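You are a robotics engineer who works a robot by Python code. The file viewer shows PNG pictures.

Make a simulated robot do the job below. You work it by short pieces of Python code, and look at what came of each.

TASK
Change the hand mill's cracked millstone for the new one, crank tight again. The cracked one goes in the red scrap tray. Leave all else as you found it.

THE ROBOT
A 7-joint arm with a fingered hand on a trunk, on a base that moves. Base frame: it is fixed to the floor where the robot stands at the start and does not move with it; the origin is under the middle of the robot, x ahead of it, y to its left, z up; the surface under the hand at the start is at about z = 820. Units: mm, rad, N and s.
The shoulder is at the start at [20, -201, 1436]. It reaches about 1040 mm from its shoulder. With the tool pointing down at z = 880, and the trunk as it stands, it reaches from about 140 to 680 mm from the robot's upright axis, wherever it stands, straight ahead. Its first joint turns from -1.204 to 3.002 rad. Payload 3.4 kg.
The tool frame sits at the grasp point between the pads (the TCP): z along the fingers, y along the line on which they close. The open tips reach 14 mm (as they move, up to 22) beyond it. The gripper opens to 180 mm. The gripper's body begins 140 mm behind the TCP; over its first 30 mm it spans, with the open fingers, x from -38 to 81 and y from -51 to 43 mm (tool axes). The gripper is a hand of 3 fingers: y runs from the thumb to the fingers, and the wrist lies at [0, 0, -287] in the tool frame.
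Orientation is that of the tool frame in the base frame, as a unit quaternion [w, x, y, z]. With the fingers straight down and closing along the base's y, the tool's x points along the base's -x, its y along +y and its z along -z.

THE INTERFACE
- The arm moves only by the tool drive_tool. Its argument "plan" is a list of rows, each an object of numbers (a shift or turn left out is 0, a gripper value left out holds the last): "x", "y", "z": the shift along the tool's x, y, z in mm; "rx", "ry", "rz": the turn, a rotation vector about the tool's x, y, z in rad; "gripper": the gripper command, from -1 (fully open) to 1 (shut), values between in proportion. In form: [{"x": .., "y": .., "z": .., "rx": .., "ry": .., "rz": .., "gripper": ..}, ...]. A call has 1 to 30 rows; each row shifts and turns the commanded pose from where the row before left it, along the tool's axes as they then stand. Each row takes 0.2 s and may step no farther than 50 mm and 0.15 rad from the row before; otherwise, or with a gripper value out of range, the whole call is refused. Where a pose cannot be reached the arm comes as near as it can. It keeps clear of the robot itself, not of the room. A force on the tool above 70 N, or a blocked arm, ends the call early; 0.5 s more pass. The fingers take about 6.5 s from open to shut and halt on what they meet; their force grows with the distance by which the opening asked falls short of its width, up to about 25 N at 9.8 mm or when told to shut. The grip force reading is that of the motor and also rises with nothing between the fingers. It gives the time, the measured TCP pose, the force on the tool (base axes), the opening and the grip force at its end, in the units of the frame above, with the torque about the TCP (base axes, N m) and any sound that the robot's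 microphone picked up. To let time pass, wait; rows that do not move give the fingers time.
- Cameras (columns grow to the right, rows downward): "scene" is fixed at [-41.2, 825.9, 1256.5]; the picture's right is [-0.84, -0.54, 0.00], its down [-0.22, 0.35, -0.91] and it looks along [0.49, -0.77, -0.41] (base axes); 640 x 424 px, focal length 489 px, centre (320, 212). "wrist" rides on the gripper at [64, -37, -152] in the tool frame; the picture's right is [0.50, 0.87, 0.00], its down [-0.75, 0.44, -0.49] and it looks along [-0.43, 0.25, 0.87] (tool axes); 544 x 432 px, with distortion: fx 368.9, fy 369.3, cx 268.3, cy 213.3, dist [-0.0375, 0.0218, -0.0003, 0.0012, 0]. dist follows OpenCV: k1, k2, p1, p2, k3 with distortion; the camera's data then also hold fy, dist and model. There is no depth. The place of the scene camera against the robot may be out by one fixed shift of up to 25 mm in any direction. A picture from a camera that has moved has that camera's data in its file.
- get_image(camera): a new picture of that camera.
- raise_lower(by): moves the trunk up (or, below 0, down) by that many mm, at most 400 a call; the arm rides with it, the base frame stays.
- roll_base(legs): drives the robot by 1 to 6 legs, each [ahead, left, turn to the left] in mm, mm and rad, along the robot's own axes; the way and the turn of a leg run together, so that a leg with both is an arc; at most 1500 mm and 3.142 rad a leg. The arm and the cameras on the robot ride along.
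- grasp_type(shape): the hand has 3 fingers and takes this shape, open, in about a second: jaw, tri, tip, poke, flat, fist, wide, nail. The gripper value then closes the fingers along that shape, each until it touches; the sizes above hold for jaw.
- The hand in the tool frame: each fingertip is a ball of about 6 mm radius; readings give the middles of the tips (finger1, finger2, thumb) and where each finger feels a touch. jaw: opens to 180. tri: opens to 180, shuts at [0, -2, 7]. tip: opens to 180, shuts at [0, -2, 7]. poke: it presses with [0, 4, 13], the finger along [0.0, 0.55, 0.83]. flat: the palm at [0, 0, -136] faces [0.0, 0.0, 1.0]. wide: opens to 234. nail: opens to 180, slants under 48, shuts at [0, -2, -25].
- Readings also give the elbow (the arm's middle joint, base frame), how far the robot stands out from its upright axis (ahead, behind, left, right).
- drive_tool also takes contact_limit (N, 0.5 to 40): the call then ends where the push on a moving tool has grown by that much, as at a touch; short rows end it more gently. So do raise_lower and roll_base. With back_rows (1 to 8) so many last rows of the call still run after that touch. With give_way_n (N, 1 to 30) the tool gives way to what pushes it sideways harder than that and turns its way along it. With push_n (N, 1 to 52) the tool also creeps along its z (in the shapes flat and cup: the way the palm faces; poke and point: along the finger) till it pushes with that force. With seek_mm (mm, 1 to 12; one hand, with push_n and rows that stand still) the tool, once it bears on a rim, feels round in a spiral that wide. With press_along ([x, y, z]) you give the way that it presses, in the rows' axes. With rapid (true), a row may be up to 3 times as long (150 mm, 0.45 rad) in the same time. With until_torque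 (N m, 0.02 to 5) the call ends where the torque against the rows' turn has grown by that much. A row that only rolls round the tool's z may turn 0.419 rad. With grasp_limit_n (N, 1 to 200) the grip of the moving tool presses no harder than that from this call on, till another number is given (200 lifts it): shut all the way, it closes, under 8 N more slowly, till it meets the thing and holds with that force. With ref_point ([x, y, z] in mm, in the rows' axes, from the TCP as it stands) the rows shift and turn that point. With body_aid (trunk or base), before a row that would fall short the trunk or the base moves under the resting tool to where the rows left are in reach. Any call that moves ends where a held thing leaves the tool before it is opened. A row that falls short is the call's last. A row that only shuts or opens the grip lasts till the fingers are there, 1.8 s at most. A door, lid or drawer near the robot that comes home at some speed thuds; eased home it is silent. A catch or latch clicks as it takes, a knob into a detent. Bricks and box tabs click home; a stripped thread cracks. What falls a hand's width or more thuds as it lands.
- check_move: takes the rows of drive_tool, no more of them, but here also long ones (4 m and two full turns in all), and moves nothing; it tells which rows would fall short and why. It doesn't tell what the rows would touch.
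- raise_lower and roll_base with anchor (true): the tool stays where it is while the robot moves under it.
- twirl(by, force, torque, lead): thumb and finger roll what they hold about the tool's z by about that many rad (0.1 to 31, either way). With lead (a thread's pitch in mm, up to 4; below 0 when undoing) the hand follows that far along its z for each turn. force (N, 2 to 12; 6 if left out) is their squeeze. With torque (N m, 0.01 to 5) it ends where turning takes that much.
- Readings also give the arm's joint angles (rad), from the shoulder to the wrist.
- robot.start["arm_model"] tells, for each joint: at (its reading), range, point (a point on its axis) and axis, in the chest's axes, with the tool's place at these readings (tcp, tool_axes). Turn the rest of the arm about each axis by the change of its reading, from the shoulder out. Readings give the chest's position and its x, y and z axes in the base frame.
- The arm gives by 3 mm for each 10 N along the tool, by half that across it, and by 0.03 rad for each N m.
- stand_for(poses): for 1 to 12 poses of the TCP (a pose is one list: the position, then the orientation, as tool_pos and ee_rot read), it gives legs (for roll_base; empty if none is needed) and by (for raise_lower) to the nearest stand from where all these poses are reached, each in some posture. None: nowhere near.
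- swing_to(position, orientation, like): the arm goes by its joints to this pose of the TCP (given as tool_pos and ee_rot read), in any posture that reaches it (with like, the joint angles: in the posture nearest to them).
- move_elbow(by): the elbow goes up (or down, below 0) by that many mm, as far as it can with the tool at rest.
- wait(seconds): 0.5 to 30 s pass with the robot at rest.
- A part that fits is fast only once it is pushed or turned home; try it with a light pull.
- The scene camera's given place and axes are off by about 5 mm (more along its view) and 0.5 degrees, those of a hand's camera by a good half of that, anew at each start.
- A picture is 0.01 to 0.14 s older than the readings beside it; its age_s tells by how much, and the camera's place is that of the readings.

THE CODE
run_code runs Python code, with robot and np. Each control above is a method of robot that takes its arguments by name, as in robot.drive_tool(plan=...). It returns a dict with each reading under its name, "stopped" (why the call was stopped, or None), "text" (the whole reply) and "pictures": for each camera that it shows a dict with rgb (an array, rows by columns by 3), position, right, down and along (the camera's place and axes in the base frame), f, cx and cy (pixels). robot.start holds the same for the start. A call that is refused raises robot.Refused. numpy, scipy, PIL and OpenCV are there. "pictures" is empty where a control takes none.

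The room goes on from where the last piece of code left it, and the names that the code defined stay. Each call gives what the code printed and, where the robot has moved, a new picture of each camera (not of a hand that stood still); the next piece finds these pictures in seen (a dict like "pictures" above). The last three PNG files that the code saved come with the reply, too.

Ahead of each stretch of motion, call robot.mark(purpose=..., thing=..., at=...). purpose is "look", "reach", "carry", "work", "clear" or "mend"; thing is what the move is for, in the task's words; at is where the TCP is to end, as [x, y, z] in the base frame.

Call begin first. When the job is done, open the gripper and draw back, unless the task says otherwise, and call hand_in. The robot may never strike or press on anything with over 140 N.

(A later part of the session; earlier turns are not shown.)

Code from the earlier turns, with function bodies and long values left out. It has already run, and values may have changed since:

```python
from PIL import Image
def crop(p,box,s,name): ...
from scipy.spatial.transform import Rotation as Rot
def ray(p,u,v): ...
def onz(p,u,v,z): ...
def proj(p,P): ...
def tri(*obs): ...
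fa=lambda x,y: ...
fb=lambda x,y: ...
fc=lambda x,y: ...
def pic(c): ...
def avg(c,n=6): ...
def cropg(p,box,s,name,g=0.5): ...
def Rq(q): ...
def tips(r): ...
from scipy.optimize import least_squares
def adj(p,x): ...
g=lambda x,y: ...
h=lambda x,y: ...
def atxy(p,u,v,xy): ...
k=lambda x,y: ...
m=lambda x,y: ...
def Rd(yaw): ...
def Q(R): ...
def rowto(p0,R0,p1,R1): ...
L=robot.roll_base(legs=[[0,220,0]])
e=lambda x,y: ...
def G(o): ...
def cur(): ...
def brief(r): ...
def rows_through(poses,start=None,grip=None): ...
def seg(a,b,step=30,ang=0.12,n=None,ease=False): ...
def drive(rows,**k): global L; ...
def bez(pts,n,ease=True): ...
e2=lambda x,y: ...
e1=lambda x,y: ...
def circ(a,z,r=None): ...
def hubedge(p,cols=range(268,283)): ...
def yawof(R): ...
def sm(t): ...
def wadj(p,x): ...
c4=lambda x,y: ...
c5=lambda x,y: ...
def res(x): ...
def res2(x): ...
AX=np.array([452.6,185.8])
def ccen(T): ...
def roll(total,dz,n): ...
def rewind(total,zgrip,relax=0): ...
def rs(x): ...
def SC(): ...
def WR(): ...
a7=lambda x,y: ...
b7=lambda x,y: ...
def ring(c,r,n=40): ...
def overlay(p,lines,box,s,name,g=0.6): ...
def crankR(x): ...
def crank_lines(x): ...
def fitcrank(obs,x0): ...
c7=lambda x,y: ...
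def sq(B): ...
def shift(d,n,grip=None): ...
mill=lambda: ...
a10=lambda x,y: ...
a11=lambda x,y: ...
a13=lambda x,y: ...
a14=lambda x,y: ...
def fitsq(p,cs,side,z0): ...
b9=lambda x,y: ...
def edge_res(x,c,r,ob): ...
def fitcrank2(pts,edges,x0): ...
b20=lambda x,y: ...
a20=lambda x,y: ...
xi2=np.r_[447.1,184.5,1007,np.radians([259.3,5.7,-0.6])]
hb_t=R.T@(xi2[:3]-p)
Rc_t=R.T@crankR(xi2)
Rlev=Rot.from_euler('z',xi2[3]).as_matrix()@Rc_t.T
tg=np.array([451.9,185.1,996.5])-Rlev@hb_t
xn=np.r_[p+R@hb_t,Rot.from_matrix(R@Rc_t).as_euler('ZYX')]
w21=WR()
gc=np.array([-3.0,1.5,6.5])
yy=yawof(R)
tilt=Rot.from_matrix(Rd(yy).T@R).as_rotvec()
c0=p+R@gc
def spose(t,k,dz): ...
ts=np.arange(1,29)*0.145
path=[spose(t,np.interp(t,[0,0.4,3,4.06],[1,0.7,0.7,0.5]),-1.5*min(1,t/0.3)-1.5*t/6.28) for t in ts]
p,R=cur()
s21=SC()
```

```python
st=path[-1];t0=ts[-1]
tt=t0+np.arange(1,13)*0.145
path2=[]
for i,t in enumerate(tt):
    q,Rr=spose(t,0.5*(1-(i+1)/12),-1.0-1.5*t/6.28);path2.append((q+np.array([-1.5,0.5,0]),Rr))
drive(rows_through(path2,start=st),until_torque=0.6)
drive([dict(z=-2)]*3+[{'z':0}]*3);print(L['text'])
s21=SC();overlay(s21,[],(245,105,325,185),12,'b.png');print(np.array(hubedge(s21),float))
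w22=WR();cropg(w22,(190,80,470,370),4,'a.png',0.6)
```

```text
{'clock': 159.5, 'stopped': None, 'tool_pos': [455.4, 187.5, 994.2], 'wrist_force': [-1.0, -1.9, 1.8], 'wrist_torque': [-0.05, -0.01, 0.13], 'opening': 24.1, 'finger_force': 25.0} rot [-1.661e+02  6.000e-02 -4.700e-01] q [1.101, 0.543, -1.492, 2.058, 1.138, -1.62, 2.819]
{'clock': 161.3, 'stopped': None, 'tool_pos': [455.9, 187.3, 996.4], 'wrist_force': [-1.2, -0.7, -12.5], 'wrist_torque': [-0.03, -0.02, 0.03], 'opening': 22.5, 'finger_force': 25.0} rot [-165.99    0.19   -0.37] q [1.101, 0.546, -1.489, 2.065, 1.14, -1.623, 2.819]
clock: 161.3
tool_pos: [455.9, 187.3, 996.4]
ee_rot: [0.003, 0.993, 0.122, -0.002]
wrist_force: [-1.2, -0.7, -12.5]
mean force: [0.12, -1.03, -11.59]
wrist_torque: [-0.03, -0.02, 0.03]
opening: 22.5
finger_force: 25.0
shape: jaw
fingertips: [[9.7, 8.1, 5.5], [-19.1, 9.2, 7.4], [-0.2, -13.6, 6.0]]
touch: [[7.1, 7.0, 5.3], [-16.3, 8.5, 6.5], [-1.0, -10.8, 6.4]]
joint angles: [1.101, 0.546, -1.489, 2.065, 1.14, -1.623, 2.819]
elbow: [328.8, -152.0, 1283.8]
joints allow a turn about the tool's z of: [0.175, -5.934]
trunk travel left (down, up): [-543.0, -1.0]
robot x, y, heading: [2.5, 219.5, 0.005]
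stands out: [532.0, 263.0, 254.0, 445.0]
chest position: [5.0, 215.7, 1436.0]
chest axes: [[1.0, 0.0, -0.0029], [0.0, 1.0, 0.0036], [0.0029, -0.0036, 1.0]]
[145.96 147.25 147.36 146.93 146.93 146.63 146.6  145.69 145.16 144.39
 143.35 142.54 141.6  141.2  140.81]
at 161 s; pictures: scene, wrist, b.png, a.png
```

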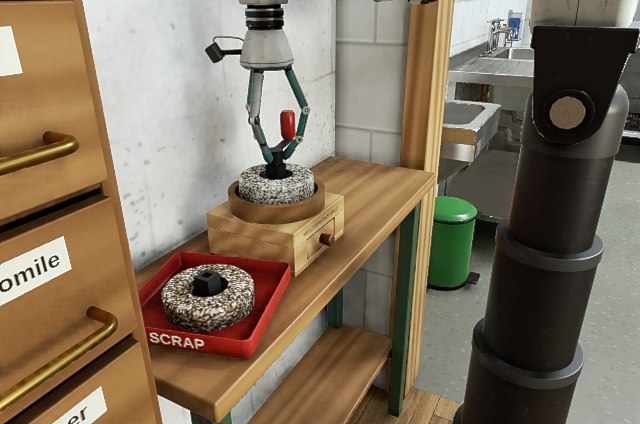

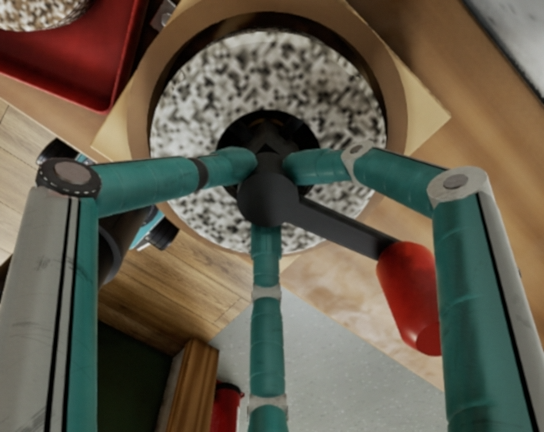

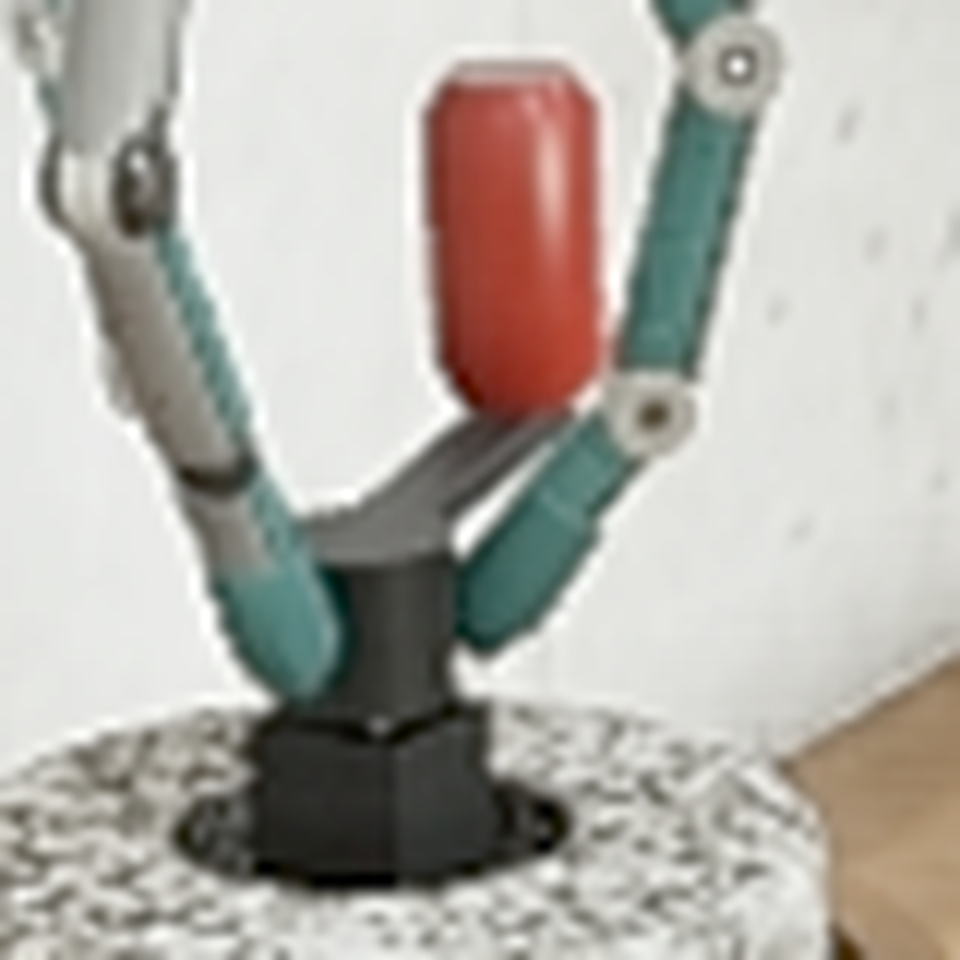

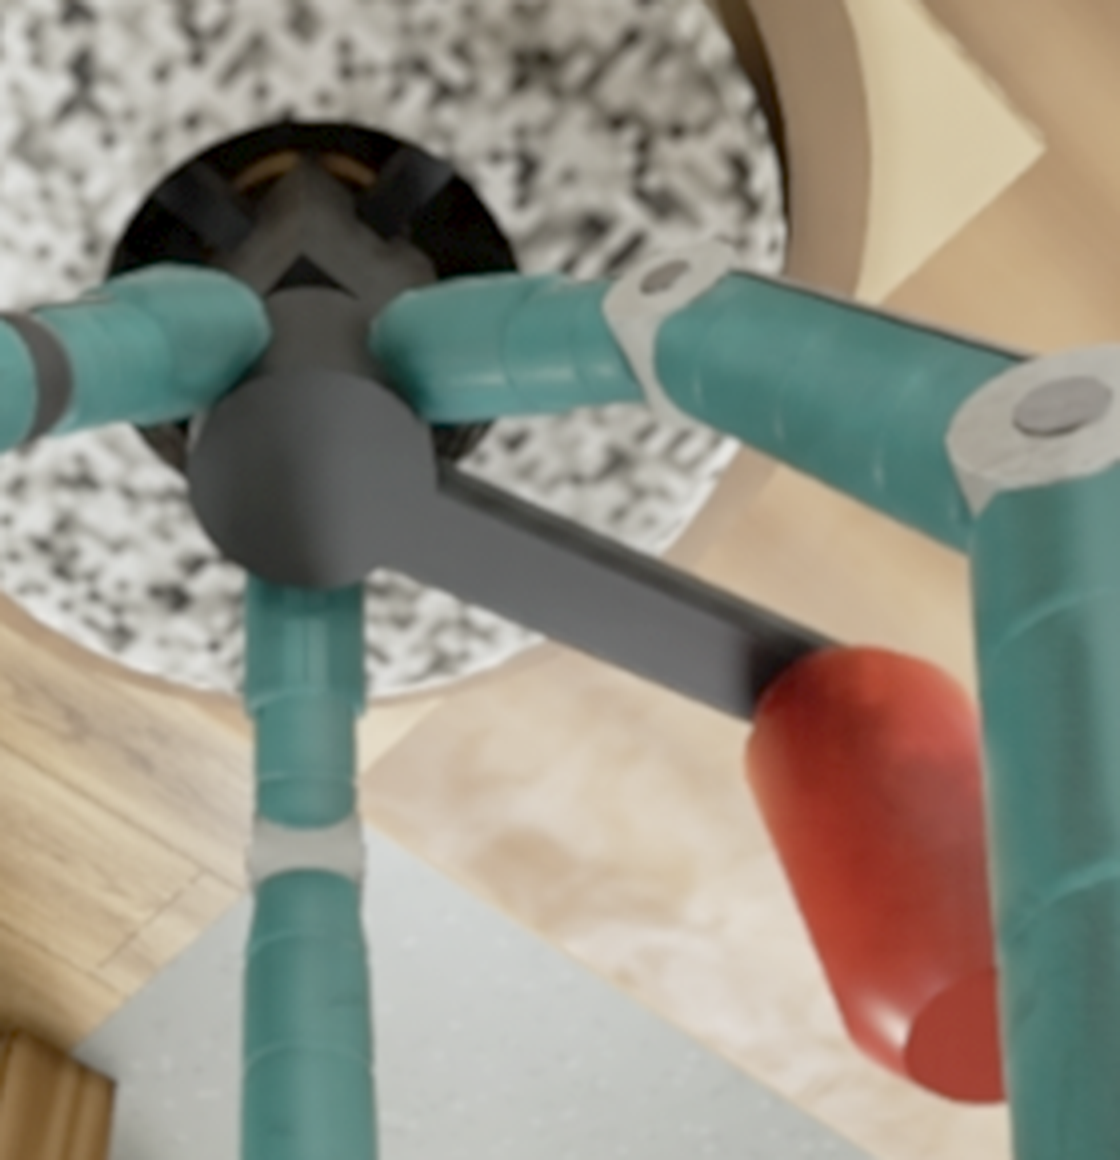

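```python
RC=74.5
def crank_angle(s,u,v,a_guess,z=1050):
    f=least_squares(lambda x:proj(s,circ(x[0],x[1]))[0]-(u,v),[a_guess,z]);return f.x
ca,zk=crank_angle(s21,245+510/12-.5,105+73/12-.5,-1.27);print(np.degrees(ca),zk,circ(ca,zk),onz(w22,190+1000/4-.5,80+1035/4-.5,1050.5))
YK=np.radians(-90)
robot.mark(purpose='reach',thing='crank knob',at=circ(ca,1031).tolist())
drive([dict(z=4,gripper=G(52)),dict(gripper=G(52))])
p,R=cur();kx=circ(ca,0)[:2]
up=[p+[0,0,12],p+[0,0,35],p+[0,0,60]]
pts=bez([up[-1],p+[0,0,105],[*kx,1105],[*kx,1070]],13,ease=False)
Rs=[R]+[r for _,r in seg((p,R),(p,Rd(YK)),n=11)]+[Rd(YK)]
drive(rows_through([(q,R) for q in up]+list(zip(pts,Rs))))
w23=WR();overlay(w23,[ring(circ(ca,1050.5),10)],(190,80,350,240),5,'a.png')
```

```text
-72.2562978767141 1050.1803683566066 [ 475.30459103  114.84401684 1050.18036836] [ 474.19250674  113.3436681  1050.5       ]
{'clock': 162.4, 'stopped': None, 'tool_pos': [455.8, 188.4, 994.9], 'wrist_force': [-1.5, 0.9, -0.3], 'wrist_torque': [-0.01, 0.0, -0.01], 'opening': 50.3, 'finger_force': 0.0} rot [-1.6599e+02  7.0000e-02 -3.6000e-01] q [1.101, 0.546, -1.487, 2.065, 1.138, -1.621, 2.819]
{'clock': 166.6, 'stopped': None, 'tool_pos': [474.5, 115.5, 1070.3], 'wrist_force': [-0.1, -0.1, 0.3], 'wrist_torque': [0.01, -0.04, -0.03], 'opening': 52.6, 'finger_force': 0.0} rot [-9.049e+01  8.000e-02  4.100e-01] q [1.276, 0.735, -1.463, 2.15, 1.339, -1.613, 1.405]
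at 167 s; pictures: scene, wrist, a.png
```

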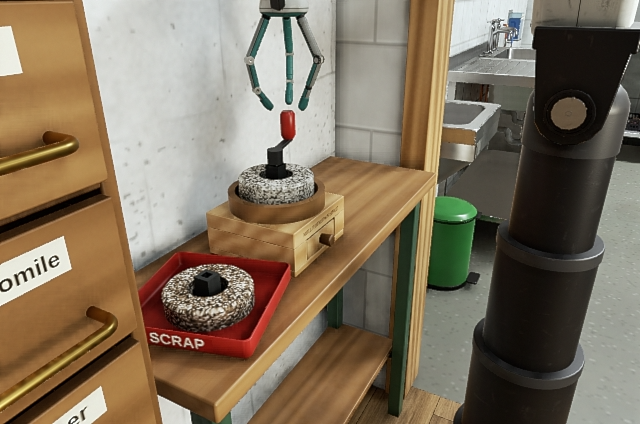

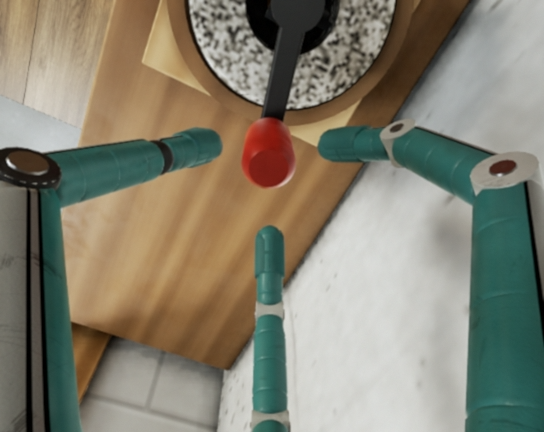

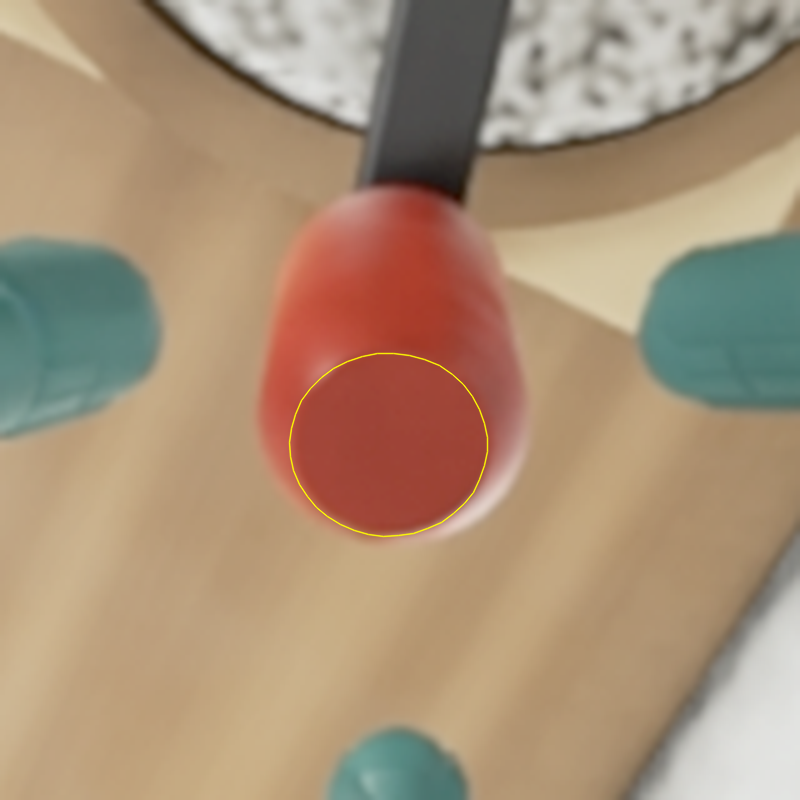

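```python
rows=rows_through(seg(cur(),(circ(ca,1031),Rd(YK)),n=5,ease=True))
for r in rows[3:]:r['gripper']=G(25)
drive(rows+[dict(gripper=G(25))]*2);print(L['fingertips'],L.get('touch'),ccen(tips(L)))
ca0=ca;done=0
def crank(by,step=0.2,**k):
    global done
    n=int(np.ceil(by/step));z=lambda t:1031-1.5*t/6.283
    robot.mark(purpose='work',thing='screw the crank on',at=circ(ca0-done-by,z(done+by)).tolist())
    ts=done+np.arange(1,n+1)/n*by
    drive(rows_through([(circ(ca0-t,z(t)),Rd(YK)) for t in ts],start=(circ(ca0-done,z(done)),Rd(YK))),**k)
    done+=by;print('aim',circ(ca0-done,z(done)).round(1),L['fingertips'],L.get('touch'),ccen(tips(L)),L.get('sound'))
crank(np.pi)
```

```text
{'clock': 168.6, 'stopped': None, 'tool_pos': [474.7, 116.0, 1032.5], 'wrist_force': [-2.2, 0.2, -0.4], 'wrist_torque': [0.0, 0.02, 0.05], 'opening': 28.4, 'finger_force': 7.2} rot [-89.92  -0.16   0.  ] q [1.218, 0.724, -1.501, 2.119, 1.257, -1.569, 1.386]
[[14.8, 9.1, 6.0], [-14.7, 8.9, 5.9], [0.0, -18.0, 5.9]] [[11.5, 6.5, 5.8], [-12.4, 6.3, 6.2], [-0.2, -14.1, 6.3]] (array([474.25, 116.11]), 17.53, array([1026.5, 1026.6, 1026.5]))
{'clock': 171.2, 'stopped': 'stopped in row 9: the held thing left the tool; the commanded pose is now the measured one', 'tool_pos': [379.5, 160.4, 1032.7], 'wrist_force': [1.2, -0.9, -0.7], 'wrist_torque': [-0.01, 0.0, -0.03], 'opening': 23.3, 'finger_force': 0.0} rot [-89.84   0.24  -0.41] q [1.173, 0.675, -1.55, 2.356, 1.192, -1.637, 1.663]
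aim [ 429.9  256.8 1030.2] [[18.0, 10.3, 7.5], [-13.1, 14.3, 8.2], [-0.2, -19.0, 8.1]] [[13.5, 7.7, 8.4], [-9.0, 10.3, 8.9], None] (array([380.06, 161.29]), 19.63, array([1025. , 1024.5, 1024.7])) None
at 171 s; pictures: scene, wrist
```

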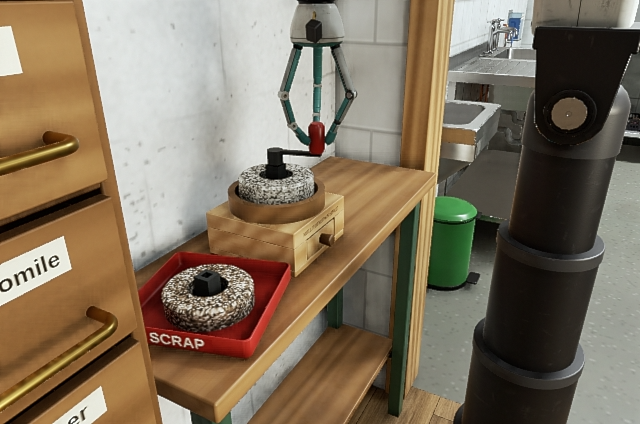

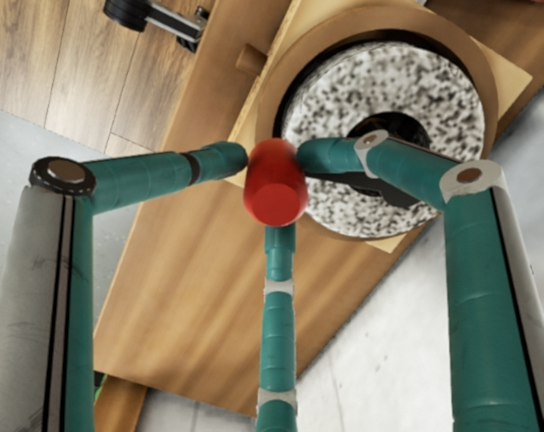

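```python
def sync(guess):
    global done
    p=cur()[0];a=np.arctan2(p[1]-AX[1],p[0]-AX[0]);d=ca0-a;done=d+2*np.pi*np.round((guess-d)/(2*np.pi))
def crank(by,step=0.22,**k):
    global done
    n=int(np.ceil(by/step));z=lambda t:1031-1.5*t/6.283
    robot.mark(purpose='work',thing='screw the crank on',at=circ(ca0-done-by,z(done+by)).tolist())
    ts=done+np.arange(1,n+1)/n*by
    drive(rows_through([(circ(ca0-t,z(t)),Rd(YK)) for t in ts]),**k)
    i=n
    if L['stopped']:
        import re;i=int(re.search(r'row (\d+)',L['stopped']).group(1))
    sync(ts[i-1]);print('turns',done/6.283,'aim',circ(ca0-done,z(done)).round(1),L['fingertips'],L.get('touch'),ccen(tips(L)),[l for l in L['text'].split('\n') if 'sound' in l or 'hear' in l])
sync(1.5);crank(2*np.pi-done)
s24=SC();overlay(s24,[],(225,100,330,200),9,'b.png');print(np.array(hubedge(s24),float))
```

```text
{'clock': 176.3, 'stopped': None, 'tool_pos': [476.9, 114.4, 1028.1], 'wrist_force': [1.3, 2.4, 0.1], 'wrist_torque': [0.01, -0.04, -0.02], 'opening': 24.2, 'finger_force': 0.0} rot [-89.76   0.    -0.  ] q [1.203, 0.726, -1.491, 2.117, 1.244, -1.574, 1.377]
turns 0.9971083162620858 aim [ 476.6  115.3 1029.5] [[17.1, 7.6, 6.6], [-16.4, 8.9, 6.6], [-0.2, -19.0, 8.1]] [[13.2, 5.6, 6.6], None, [0.0, -13.7, 7.7]] (array([476.68, 114.42]), 18.78, array([1021.5, 1021.5, 1020. ])) []
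[148.59 148.39 147.96 147.61 147.57 147.58 147.39 146.38 145.55 144.59
 143.56 142.6  141.62 141.29 140.9 ]
at 176 s; pictures: scene, wrist, b.png
```

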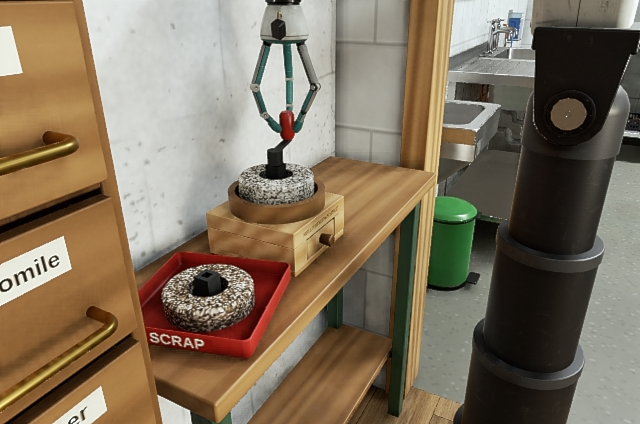

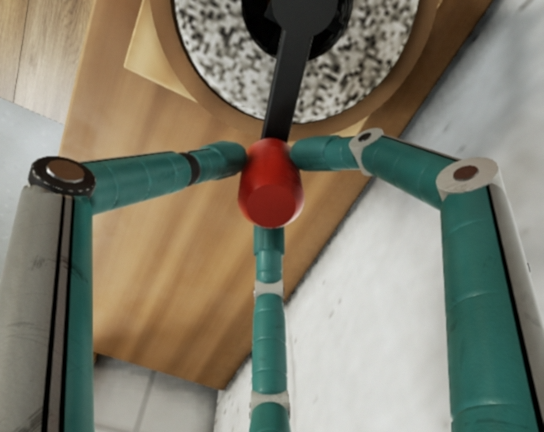

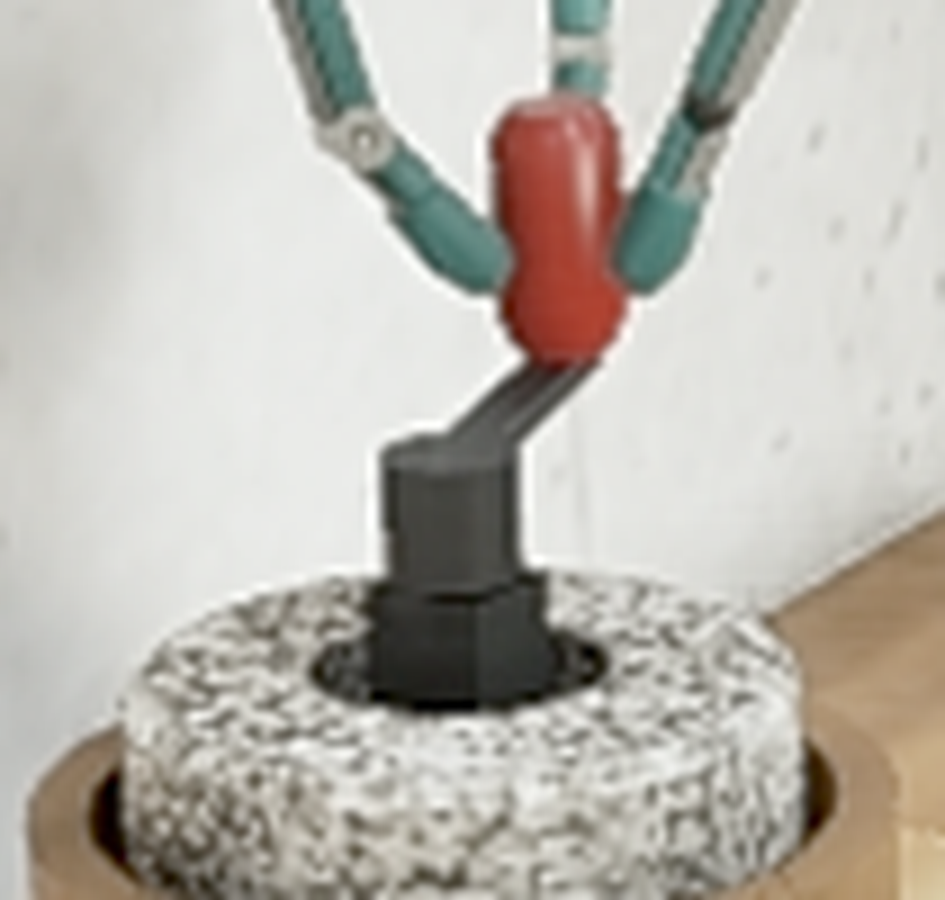

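```python
crank(5.5)
s25=SC();overlay(s25,[],(225,100,330,200),9,'b.png');print(np.array(hubedge(s25),float))
```

```text
{'clock': 181.9, 'stopped': None, 'tool_pos': [522.9, 150.8, 1026.7], 'wrist_force': [9.2, -1.4, -0.9], 'wrist_torque': [-0.01, -0.05, -0.14], 'opening': 23.9, 'finger_force': 0.0} rot [-90.49  -0.24  -0.24] q [1.227, 0.59, -1.485, 1.939, 1.255, -1.576, 1.346]
turns 1.872863201261445 aim [ 519.3  152.6 1028.2] [[13.2, 16.2, 8.1], [-16.4, 9.2, 6.6], [0.1, -18.0, 6.9]] [[12.7, 11.6, 8.4], None, None] (array([524.16, 151.88]), 19.25, array([1018.6, 1020.2, 1019.7])) []
[145.97 146.57 146.67 147.41 147.6  147.96 147.94 147.91 147.9  147.92
 147.96 148.49 148.57 148.66 149.57]
at 182 s; pictures: scene, wrist, b.png
```

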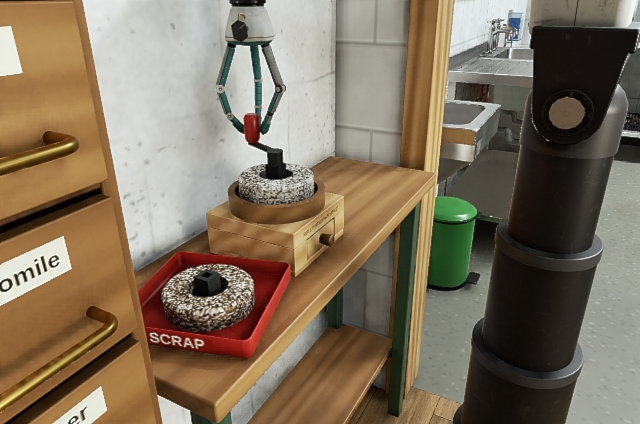

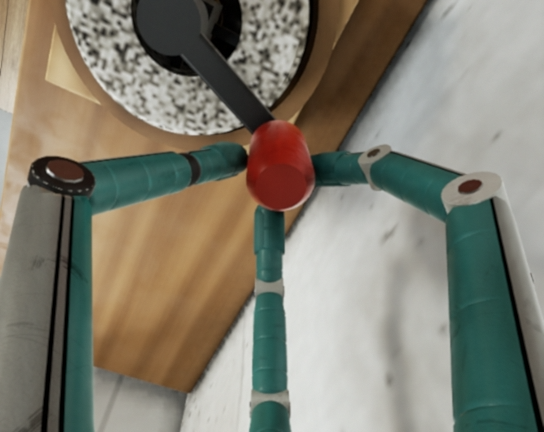

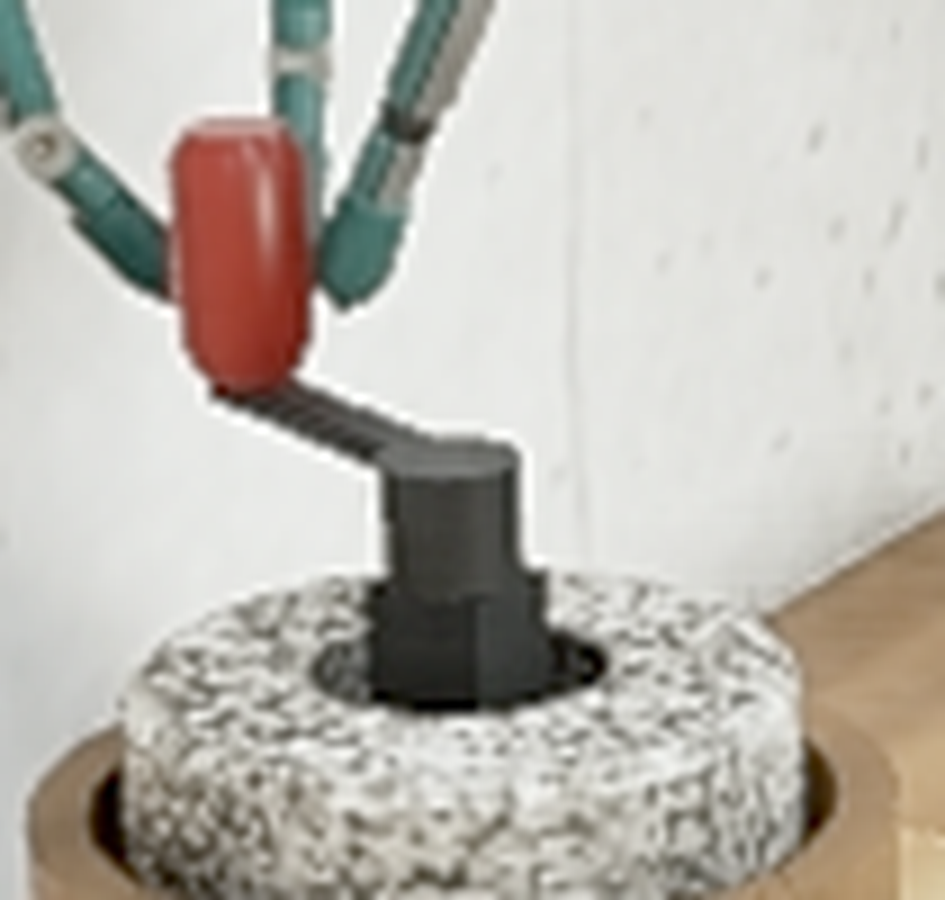

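```python
ak,zk=crank_angle(s25,250.6,113.7,-0.4);w25=WR();kn=onz(w25,280,187,1048);print(np.degrees(ak),zk,kn,np.degrees(np.arctan2(kn[1]-AX[1],kn[0]-AX[0])))
ak=np.arctan2(kn[1]-AX[1],kn[0]-AX[0]);ak0=ak
kp=lambda a:(circ(a,1028),Rd(YK+a-ak0))
robot.mark(purpose='work',thing='tighten the crank',at=circ(np.radians(-90),1028).tolist())
cmd=(circ(ca0-(6.265+5.5),1028.2),Rd(YK))
drive(rows_through([kp(ak)],start=cmd,grip=1)+[dict(gripper=1)])
def report():
    c=ccen(tips(L))[0];a=np.arctan2(c[1]-AX[1],c[0]-AX[0]);F=np.array(L.get('mean force') or L['wrist_force']);r=cur()[0][:2]-AX
    print('knob angle',round(np.degrees(a),1),'torque about axis',round((r[0]*F[1]-r[1]*F[0])/1000+L['wrist_torque'][2],2),F,L['fingertips']);return a
report()
aa=np.linspace(ak,np.radians(-88),17)[1:]
drive(rows_through([kp(a) for a in aa],start=kp(ak))+[{'z':0}]*2,contact_limit=18);report();print(L['text'])
s26=SC();overlay(s26,[],(225,100,330,200),9,'b.png');print(np.array(hubedge(s26),float))
```

```text
-20.256183885931495 1047.6100815175591 [ 523.07240983  160.35167191 1048.        ] -19.855184067110514
{'clock': 183.0, 'stopped': None, 'tool_pos': [521.7, 157.1, 1025.5], 'wrist_force': [0.1, -3.7, -0.3], 'wrist_torque': [0.03, -0.11, 0.11], 'opening': 21.8, 'finger_force': 24.8} rot [-90.16   0.16  -0.32] q [1.229, 0.565, -1.489, 1.918, 1.26, -1.581, 1.344]
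knob angle -17.5 torque about axis -0.14 [ 0.1 -3.7 -0.3] [[14.9, 15.0, 7.7], [-8.6, 6.7, 5.9], [0.4, -15.6, 6.4]]
{'clock': 187.1, 'stopped': None, 'tool_pos': [453.3, 108.5, 1026.5], 'wrist_force': [-0.1, -4.1, -0.7], 'wrist_torque': [-0.06, -0.06, 0.12], 'opening': 21.8, 'finger_force': 24.6} rot [-1.5821e+02 -6.0000e-02 -3.4000e-01] q [1.089, 0.737, -1.389, 2.182, 1.19, -1.66, 2.587]
knob angle -84.5 torque about axis 0.11 [-0.09 -3.88 -0.29] [[14.9, 15.0, 7.7], [-8.6, 6.7, 5.9], [0.4, -15.6, 6.4]]
clock: 187.1
tool_pos: [453.3, 108.5, 1026.5]
ee_rot: [0.003, 0.982, 0.189, 0.0]
wrist_force: [-0.1, -4.1, -0.7]
mean force: [-0.09, -3.88, -0.29]
wrist_torque: [-0.06, -0.06, 0.12]
opening: 21.8
finger_force: 24.6
shape: jaw
fingertips: [[14.9, 15.0, 7.7], [-8.6, 6.7, 5.9], [0.4, -15.6, 6.4]]
touch: [[12.2, 12.4, 6.9], [-5.5, 3.6, 6.6], [0.7, -12.6, 6.0]]
joint angles: [1.089, 0.737, -1.389, 2.182, 1.19, -1.66, 2.587]
elbow: [292.1, -215.5, 1301.7]
joints allow a turn about the tool's z of: [0.524, -5.585]
trunk travel left (down, up): [-543.0, 0.0]
robot x, y, heading: [2.5, 219.5, 0.005]
stands out: [523.0, 263.0, 254.0, 516.0]
chest position: [4.7, 213.7, 1435.3]
chest axes: [[1.0, 0.0, -0.0018], [0.0001, 1.0, 0.005], [0.0018, -0.005, 1.0]]
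[149.48 148.86 148.62 148.57 148.49 148.41 148.35 148.36 147.67 147.51
 146.78 146.5  145.67 145.51 144.69]
at 187 s; pictures: scene, wrist, b.png
```

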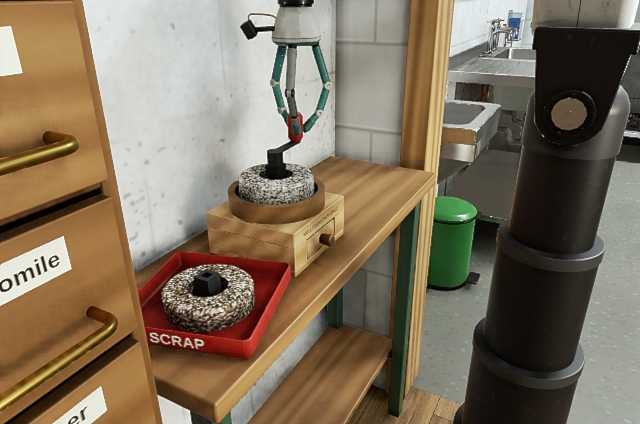

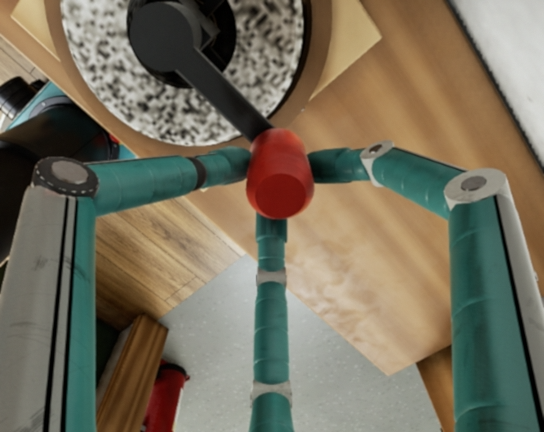

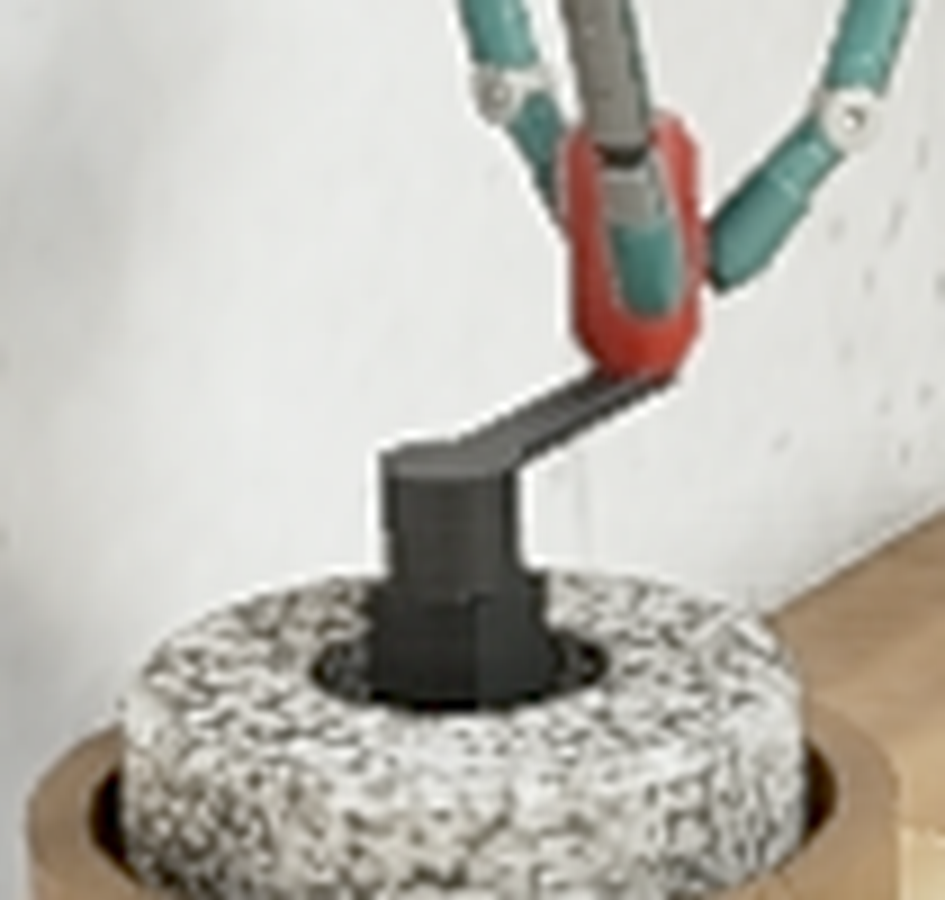

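```python
aa=np.radians(np.linspace(-88,-108,11))
robot.mark(purpose='work',thing='tighten the crank',at=circ(aa[-1],1028).tolist())
drive(rows_through([kp(a) for a in aa[1:]],start=kp(aa[0]))+[{'z':0}]*2,contact_limit=20);report();print(L['text'])
s27=SC();overlay(s27,[],(225,100,330,200),9,'b.png');print(np.array(hubedge(s27),float))
```

```text
{'clock': 190.2, 'stopped': None, 'tool_pos': [427.1, 113.3, 1025.3], 'wrist_force': [-2.3, -3.4, -0.4], 'wrist_torque': [-0.03, 0.01, 0.15], 'opening': 21.8, 'finger_force': 24.8} rot [-177.82    0.22   -0.46] q [1.033, 0.74, -1.356, 2.251, 1.168, -1.703, 2.978]
knob angle -104.1 torque about axis 0.09 [-1.92 -3.3   0.12] [[13.6, 16.1, 7.5], [-8.6, 6.7, 5.9], [0.4, -15.6, 6.4]]
clock: 190.2
tool_pos: [427.1, 113.3, 1025.3]
ee_rot: [0.004, 1.0, 0.019, -0.002]
wrist_force: [-2.3, -3.4, -0.4]
mean force: [-1.92, -3.3, 0.12]
wrist_torque: [-0.03, 0.01, 0.15]
opening: 21.8
finger_force: 24.8
shape: jaw
fingertips: [[13.6, 16.1, 7.5], [-8.6, 6.7, 5.9], [0.4, -15.6, 6.4]]
touch: [[12.8, 12.2, 7.4], [-5.9, 3.8, 6.4], [0.2, -12.3, 5.8]]
joint angles: [1.033, 0.74, -1.356, 2.251, 1.168, -1.703, 2.978]
elbow: [285.1, -217.3, 1286.2]
joints allow a turn about the tool's z of: [0.0, -6.109]
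trunk travel left (down, up): [-543.0, 0.0]
robot x, y, heading: [2.5, 219.5, 0.005]
stands out: [513.0, 263.0, 254.0, 518.0]
chest position: [2.7, 214.4, 1435.7]
chest axes: [[1.0, 0.0, -0.0015], [0.0001, 1.0, 0.0049], [0.0015, -0.0049, 1.0]]
[149.46 149.03 148.62 148.56 148.49 148.49 148.41 148.3  148.3  148.33
 148.46 148.33 147.66 147.61 147.5 ]
at 190 s; pictures: scene, wrist, b.png
```

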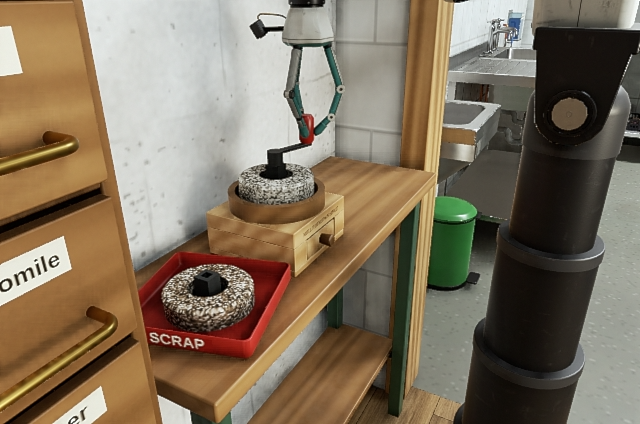

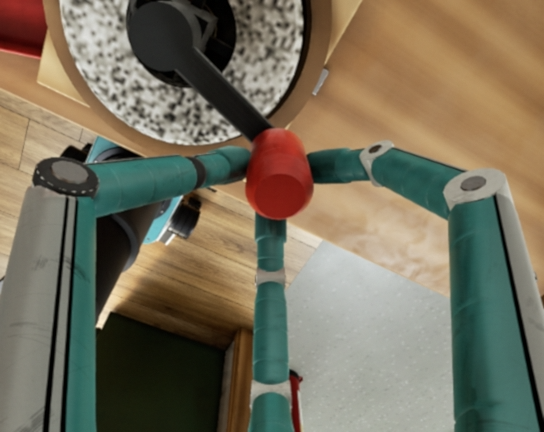

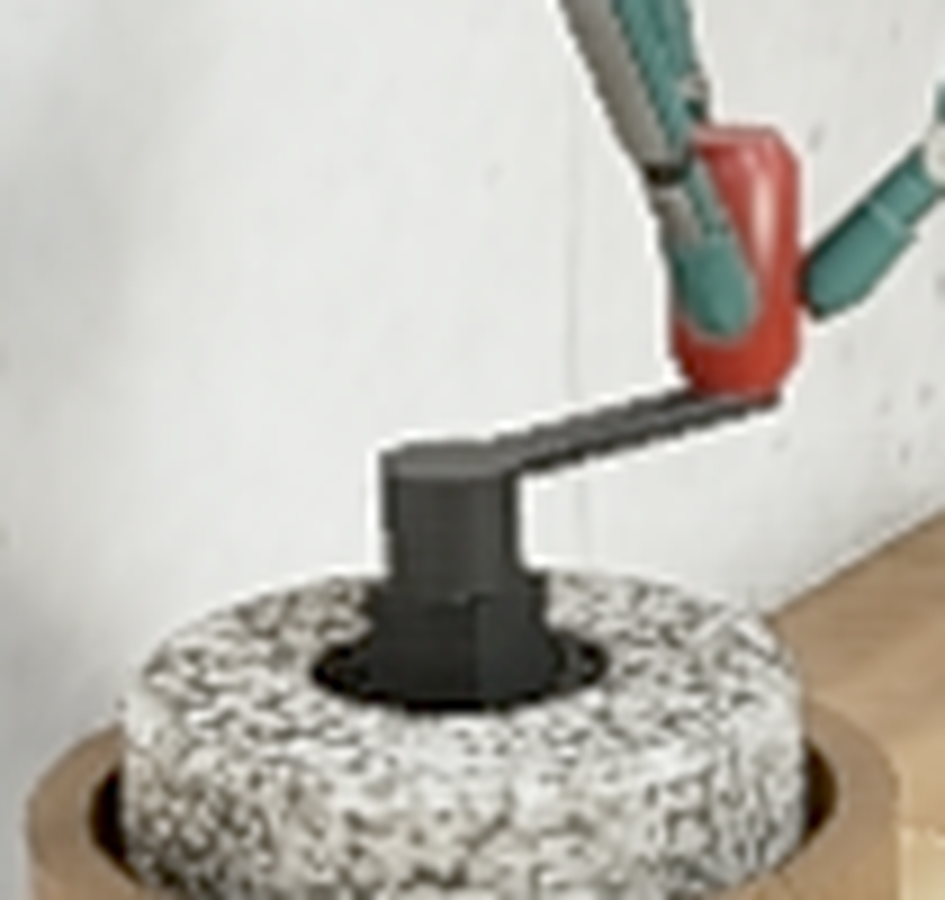

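```python
w27=WR();kn=onz(w27,281.5,195.5,1047.5);ak=np.arctan2(kn[1]-AX[1],kn[0]-AX[0]);print(kn,np.degrees(ak))
ak=np.radians(-104.5);RC=74.8
ak0=ak;YK=ak+np.radians(60)   # finger2 stands behind the knob
robot.mark(purpose='reach',thing='crank knob',at=circ(ak,1028).tolist())
p,R=cur();tot=YK-yawof(R)
r0=rows_through([(circ(ak,1028),Rd(yawof(R)))],grip=G(40))
drive([dict(gripper=G(40))]+r0+roll(-tot,0,6))
drive(rows_through([kp(ak)],grip=1)+[dict(gripper=1)]*2);report()
aa=np.linspace(ak,ak-np.radians(60),17)
robot.mark(purpose='work',thing='tighten the crank',at=circ(aa[-1],1028).tolist())
drive(rows_through([kp(a) for a in aa[1:]],start=kp(aa[0]))+[{'z':0}]*2,contact_limit=20);report();print(L['text'])
s28=SC();overlay(s28,[],(225,100,330,200),9,'b.png');print(np.array(hubedge(s28),float))
```

```text
[ 436.08264856  112.93449616 1047.5       ] -102.77211802564285
{'clock': 193.2, 'stopped': None, 'tool_pos': [434.9, 116.0, 1029.1], 'wrist_force': [0.0, 0.3, -0.3], 'wrist_torque': [0.0, 0.0, -0.01], 'opening': 42.0, 'finger_force': 0.1} rot [-45.03   0.08   0.41] q [1.236, 0.77, -1.566, 2.241, 1.241, -1.541, 0.691]
{'clock': 194.4, 'stopped': None, 'tool_pos': [432.7, 112.3, 1028.0], 'wrist_force': [-0.5, -0.1, -0.4], 'wrist_torque': [0.0, -0.01, -0.07], 'opening': 25.0, 'finger_force': 25.3} rot [-44.52  -0.15   0.06] q [1.234, 0.775, -1.569, 2.248, 1.232, -1.543, 0.684]
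knob angle -103.9 torque about axis -0.09 [-0.23  0.31 -0.01] [[14.4, 8.3, 6.4], [-16.3, 9.5, 7.5], [0.2, -16.1, 5.3]]
{'clock': 198.3, 'stopped': None, 'tool_pos': [379.8, 165.2, 1027.6], 'wrist_force': [-2.3, -3.0, 0.3], 'wrist_torque': [-0.03, -0.04, 0.04], 'opening': 25.2, 'finger_force': 24.7} rot [-104.38   -0.44   -0.38] q [1.11, 0.66, -1.504, 2.349, 1.152, -1.677, 1.906]
knob angle -162.5 torque about axis 0.27 [-2.32 -3.84  0.38] [[13.9, 9.6, 6.3], [-16.0, 9.5, 7.7], [0.1, -13.9, 5.9]]
clock: 198.3
tool_pos: [379.8, 165.2, 1027.6]
ee_rot: [0.005, 0.79, 0.613, 0.001]
wrist_force: [-2.3, -3.0, 0.3]
mean force: [-2.32, -3.84, 0.38]
wrist_torque: [-0.03, -0.04, 0.04]
opening: 25.2
finger_force: 24.7
shape: jaw
fingertips: [[13.9, 9.6, 6.3], [-16.0, 9.5, 7.7], [0.1, -13.9, 5.9]]
touch: [[10.1, 7.8, 7.0], [-13.1, 8.9, 7.2], [-0.4, -11.9, 5.7]]
joint angles: [1.11, 0.66, -1.504, 2.349, 1.152, -1.677, 1.906]
elbow: [312.4, -192.4, 1296.6]
joints allow a turn about the tool's z of: [1.222, -5.061]
trunk travel left (down, up): [-543.0, 0.0]
robot x, y, heading: [2.5, 219.5, 0.005]
stands out: [433.0, 263.0, 254.0, 486.0]
chest position: [2.5, 213.7, 1437.1]
chest axes: [[1.0, -0.0001, -0.001], [0.0001, 1.0, 0.0047], [0.001, -0.0047, 1.0]]
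[149.49 149.34 148.64 148.61 148.58 148.5  148.5  148.49 148.49 148.5
 148.57 148.56 148.62 149.01 149.65]
at 198 s; pictures: scene, wrist, b.png
```

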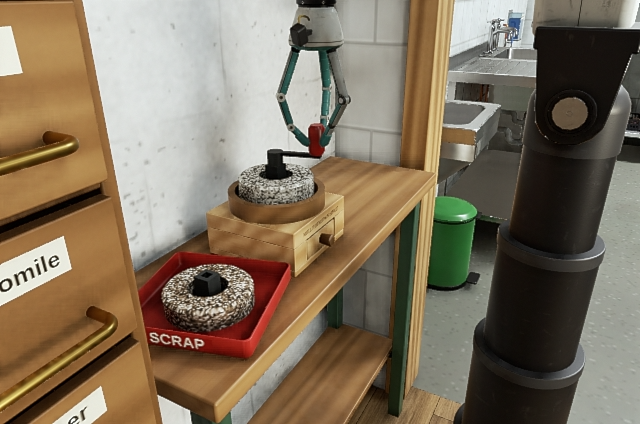

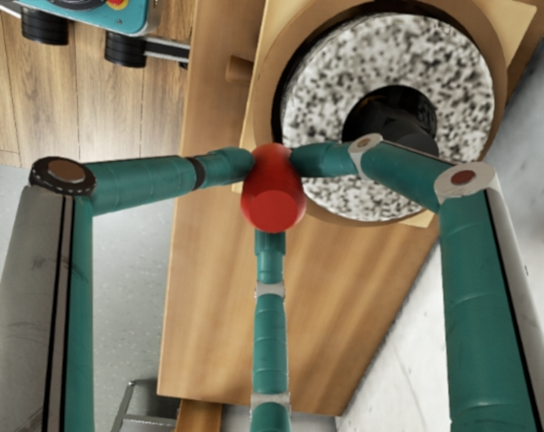

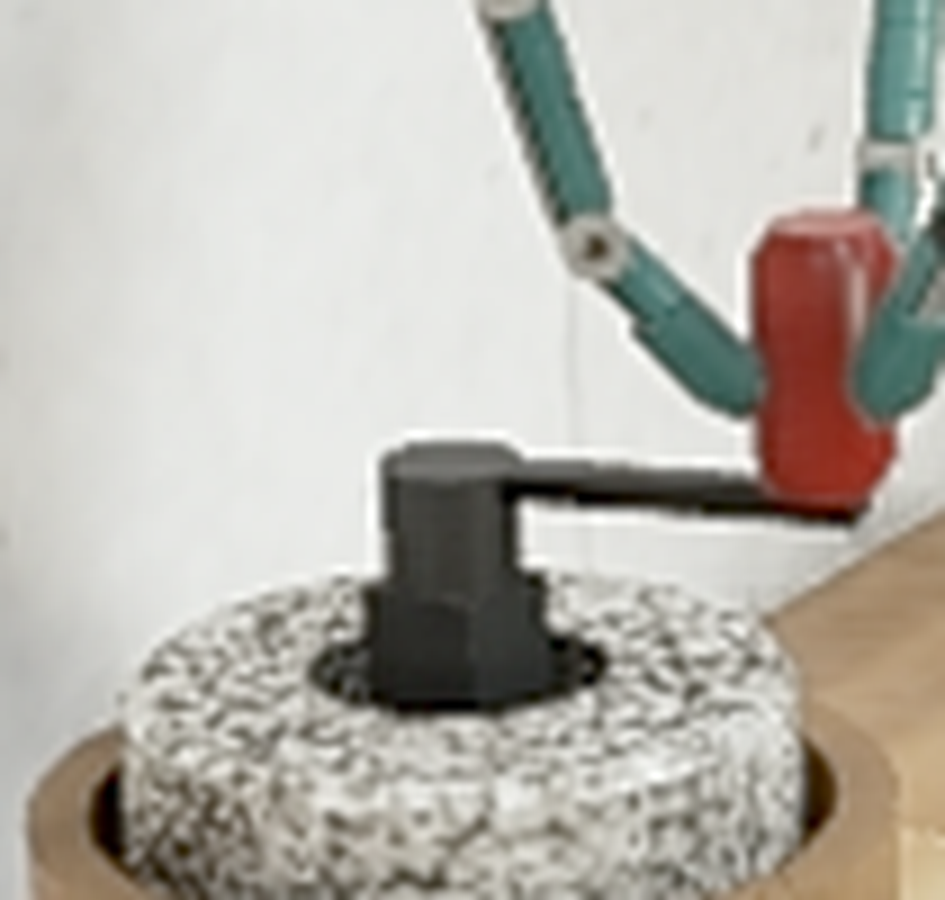

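```python
from scipy.ndimage import map_coordinates
def polar(p,z=956):
    an=np.radians(np.arange(0,360,0.5));rs=np.arange(34,58,1.0)
    P=np.array([[AX[0]+r*np.cos(a),AX[1]+r*np.sin(a),z] for r in rs for a in an]);uv=proj(p,P)
    return map_coordinates(np.array(p['rgb'],float).mean(2),[uv[:,1],uv[:,0]],order=1).reshape(len(rs),-1)
def stone_turn(a,b):
    A,B=polar(a),polar(b);sl=slice(60,440)
    cc=[np.corrcoef(A[:,sl].ravel(),np.roll(B,-k,1)[:,sl].ravel())[0,1] for k in range(-200,40)];i=int(np.argmax(cc));return (i-200)/2,round(cc[i],2)
print(stone_turn(s24,s27),stone_turn(s27,s28))
w28=WR()
aa=np.linspace(aa[-1],aa[-1]-np.radians(18),8)
robot.mark(purpose='work',thing='tighten the crank',at=circ(aa[-1],1028).tolist())
drive(rows_through([kp(a) for a in aa[1:]],start=kp(aa[0]))+[{'z':0}]*3,contact_limit=22);report();print(L['text'])
s29=SC();overlay(s29,[],(225,100,330,200),9,'b.png');print(np.array(hubedge(s29),float));print(stone_turn(s28,s29))
w29=WR();a=np.hstack([np.array(s['rgb'])[0:230,270:510] for s in(w28,w29)]);Image.fromarray((255*(a/255.)**.7).astype(np.uint8)).resize((a.shape[1]*3,a.shape[0]*3),Image.LANCZOS).save('a.png')
```

```text
(0.0, np.float64(0.99)) (-3.0, np.float64(0.49))
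{'clock': 200.5, 'stopped': None, 'tool_pos': [377.0, 186.5, 1027.7], 'wrist_force': [-2.4, -5.9, 0.4], 'wrist_torque': [-0.09, -0.05, 0.11], 'opening': 25.7, 'finger_force': 25.1} rot [-1.2226e+02 -1.2000e-01 -4.6000e-01] q [1.086, 0.59, -1.484, 2.323, 1.147, -1.716, 2.25]
knob angle -178.7 torque about axis 0.48 [-2.24 -4.84  0.21] [[13.4, 9.4, 6.0], [-16.0, 9.5, 7.7], [-0.5, -14.1, 4.6]]
clock: 200.5
tool_pos: [377.0, 186.5, 1027.7]
ee_rot: [0.004, 0.876, 0.483, -0.001]
wrist_force: [-2.4, -5.9, 0.4]
mean force: [-2.24, -4.84, 0.21]
wrist_torque: [-0.09, -0.05, 0.11]
opening: 25.7
finger_force: 25.1
shape: jaw
fingertips: [[13.4, 9.4, 6.0], [-16.0, 9.5, 7.7], [-0.5, -14.1, 4.6]]
touch: [[11.2, 8.3, 6.9], [-12.9, 10.0, 7.5], [-0.6, -11.2, 5.2]]
joint angles: [1.086, 0.59, -1.484, 2.323, 1.147, -1.716, 2.25]
elbow: [318.7, -169.4, 1280.8]
joints allow a turn about the tool's z of: [0.873, -5.411]
trunk travel left (down, up): [-543.0, 0.0]
robot x, y, heading: [2.5, 219.5, 0.005]
stands out: [441.0, 263.0, 254.0, 463.0]
chest position: [2.6, 213.6, 1437.6]
chest axes: [[1.0, -0.0001, -0.0011], [0.0001, 1.0, 0.0048], [0.0011, -0.0048, 1.0]]
[149.48 149.34 148.65 148.62 148.58 148.5  148.5  148.49 148.5  148.58
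 148.57 148.56 148.62 149.01 149.65]
(-0.5, np.float64(0.94))
at 201 s; pictures: scene, wrist, b.png, a.png
```

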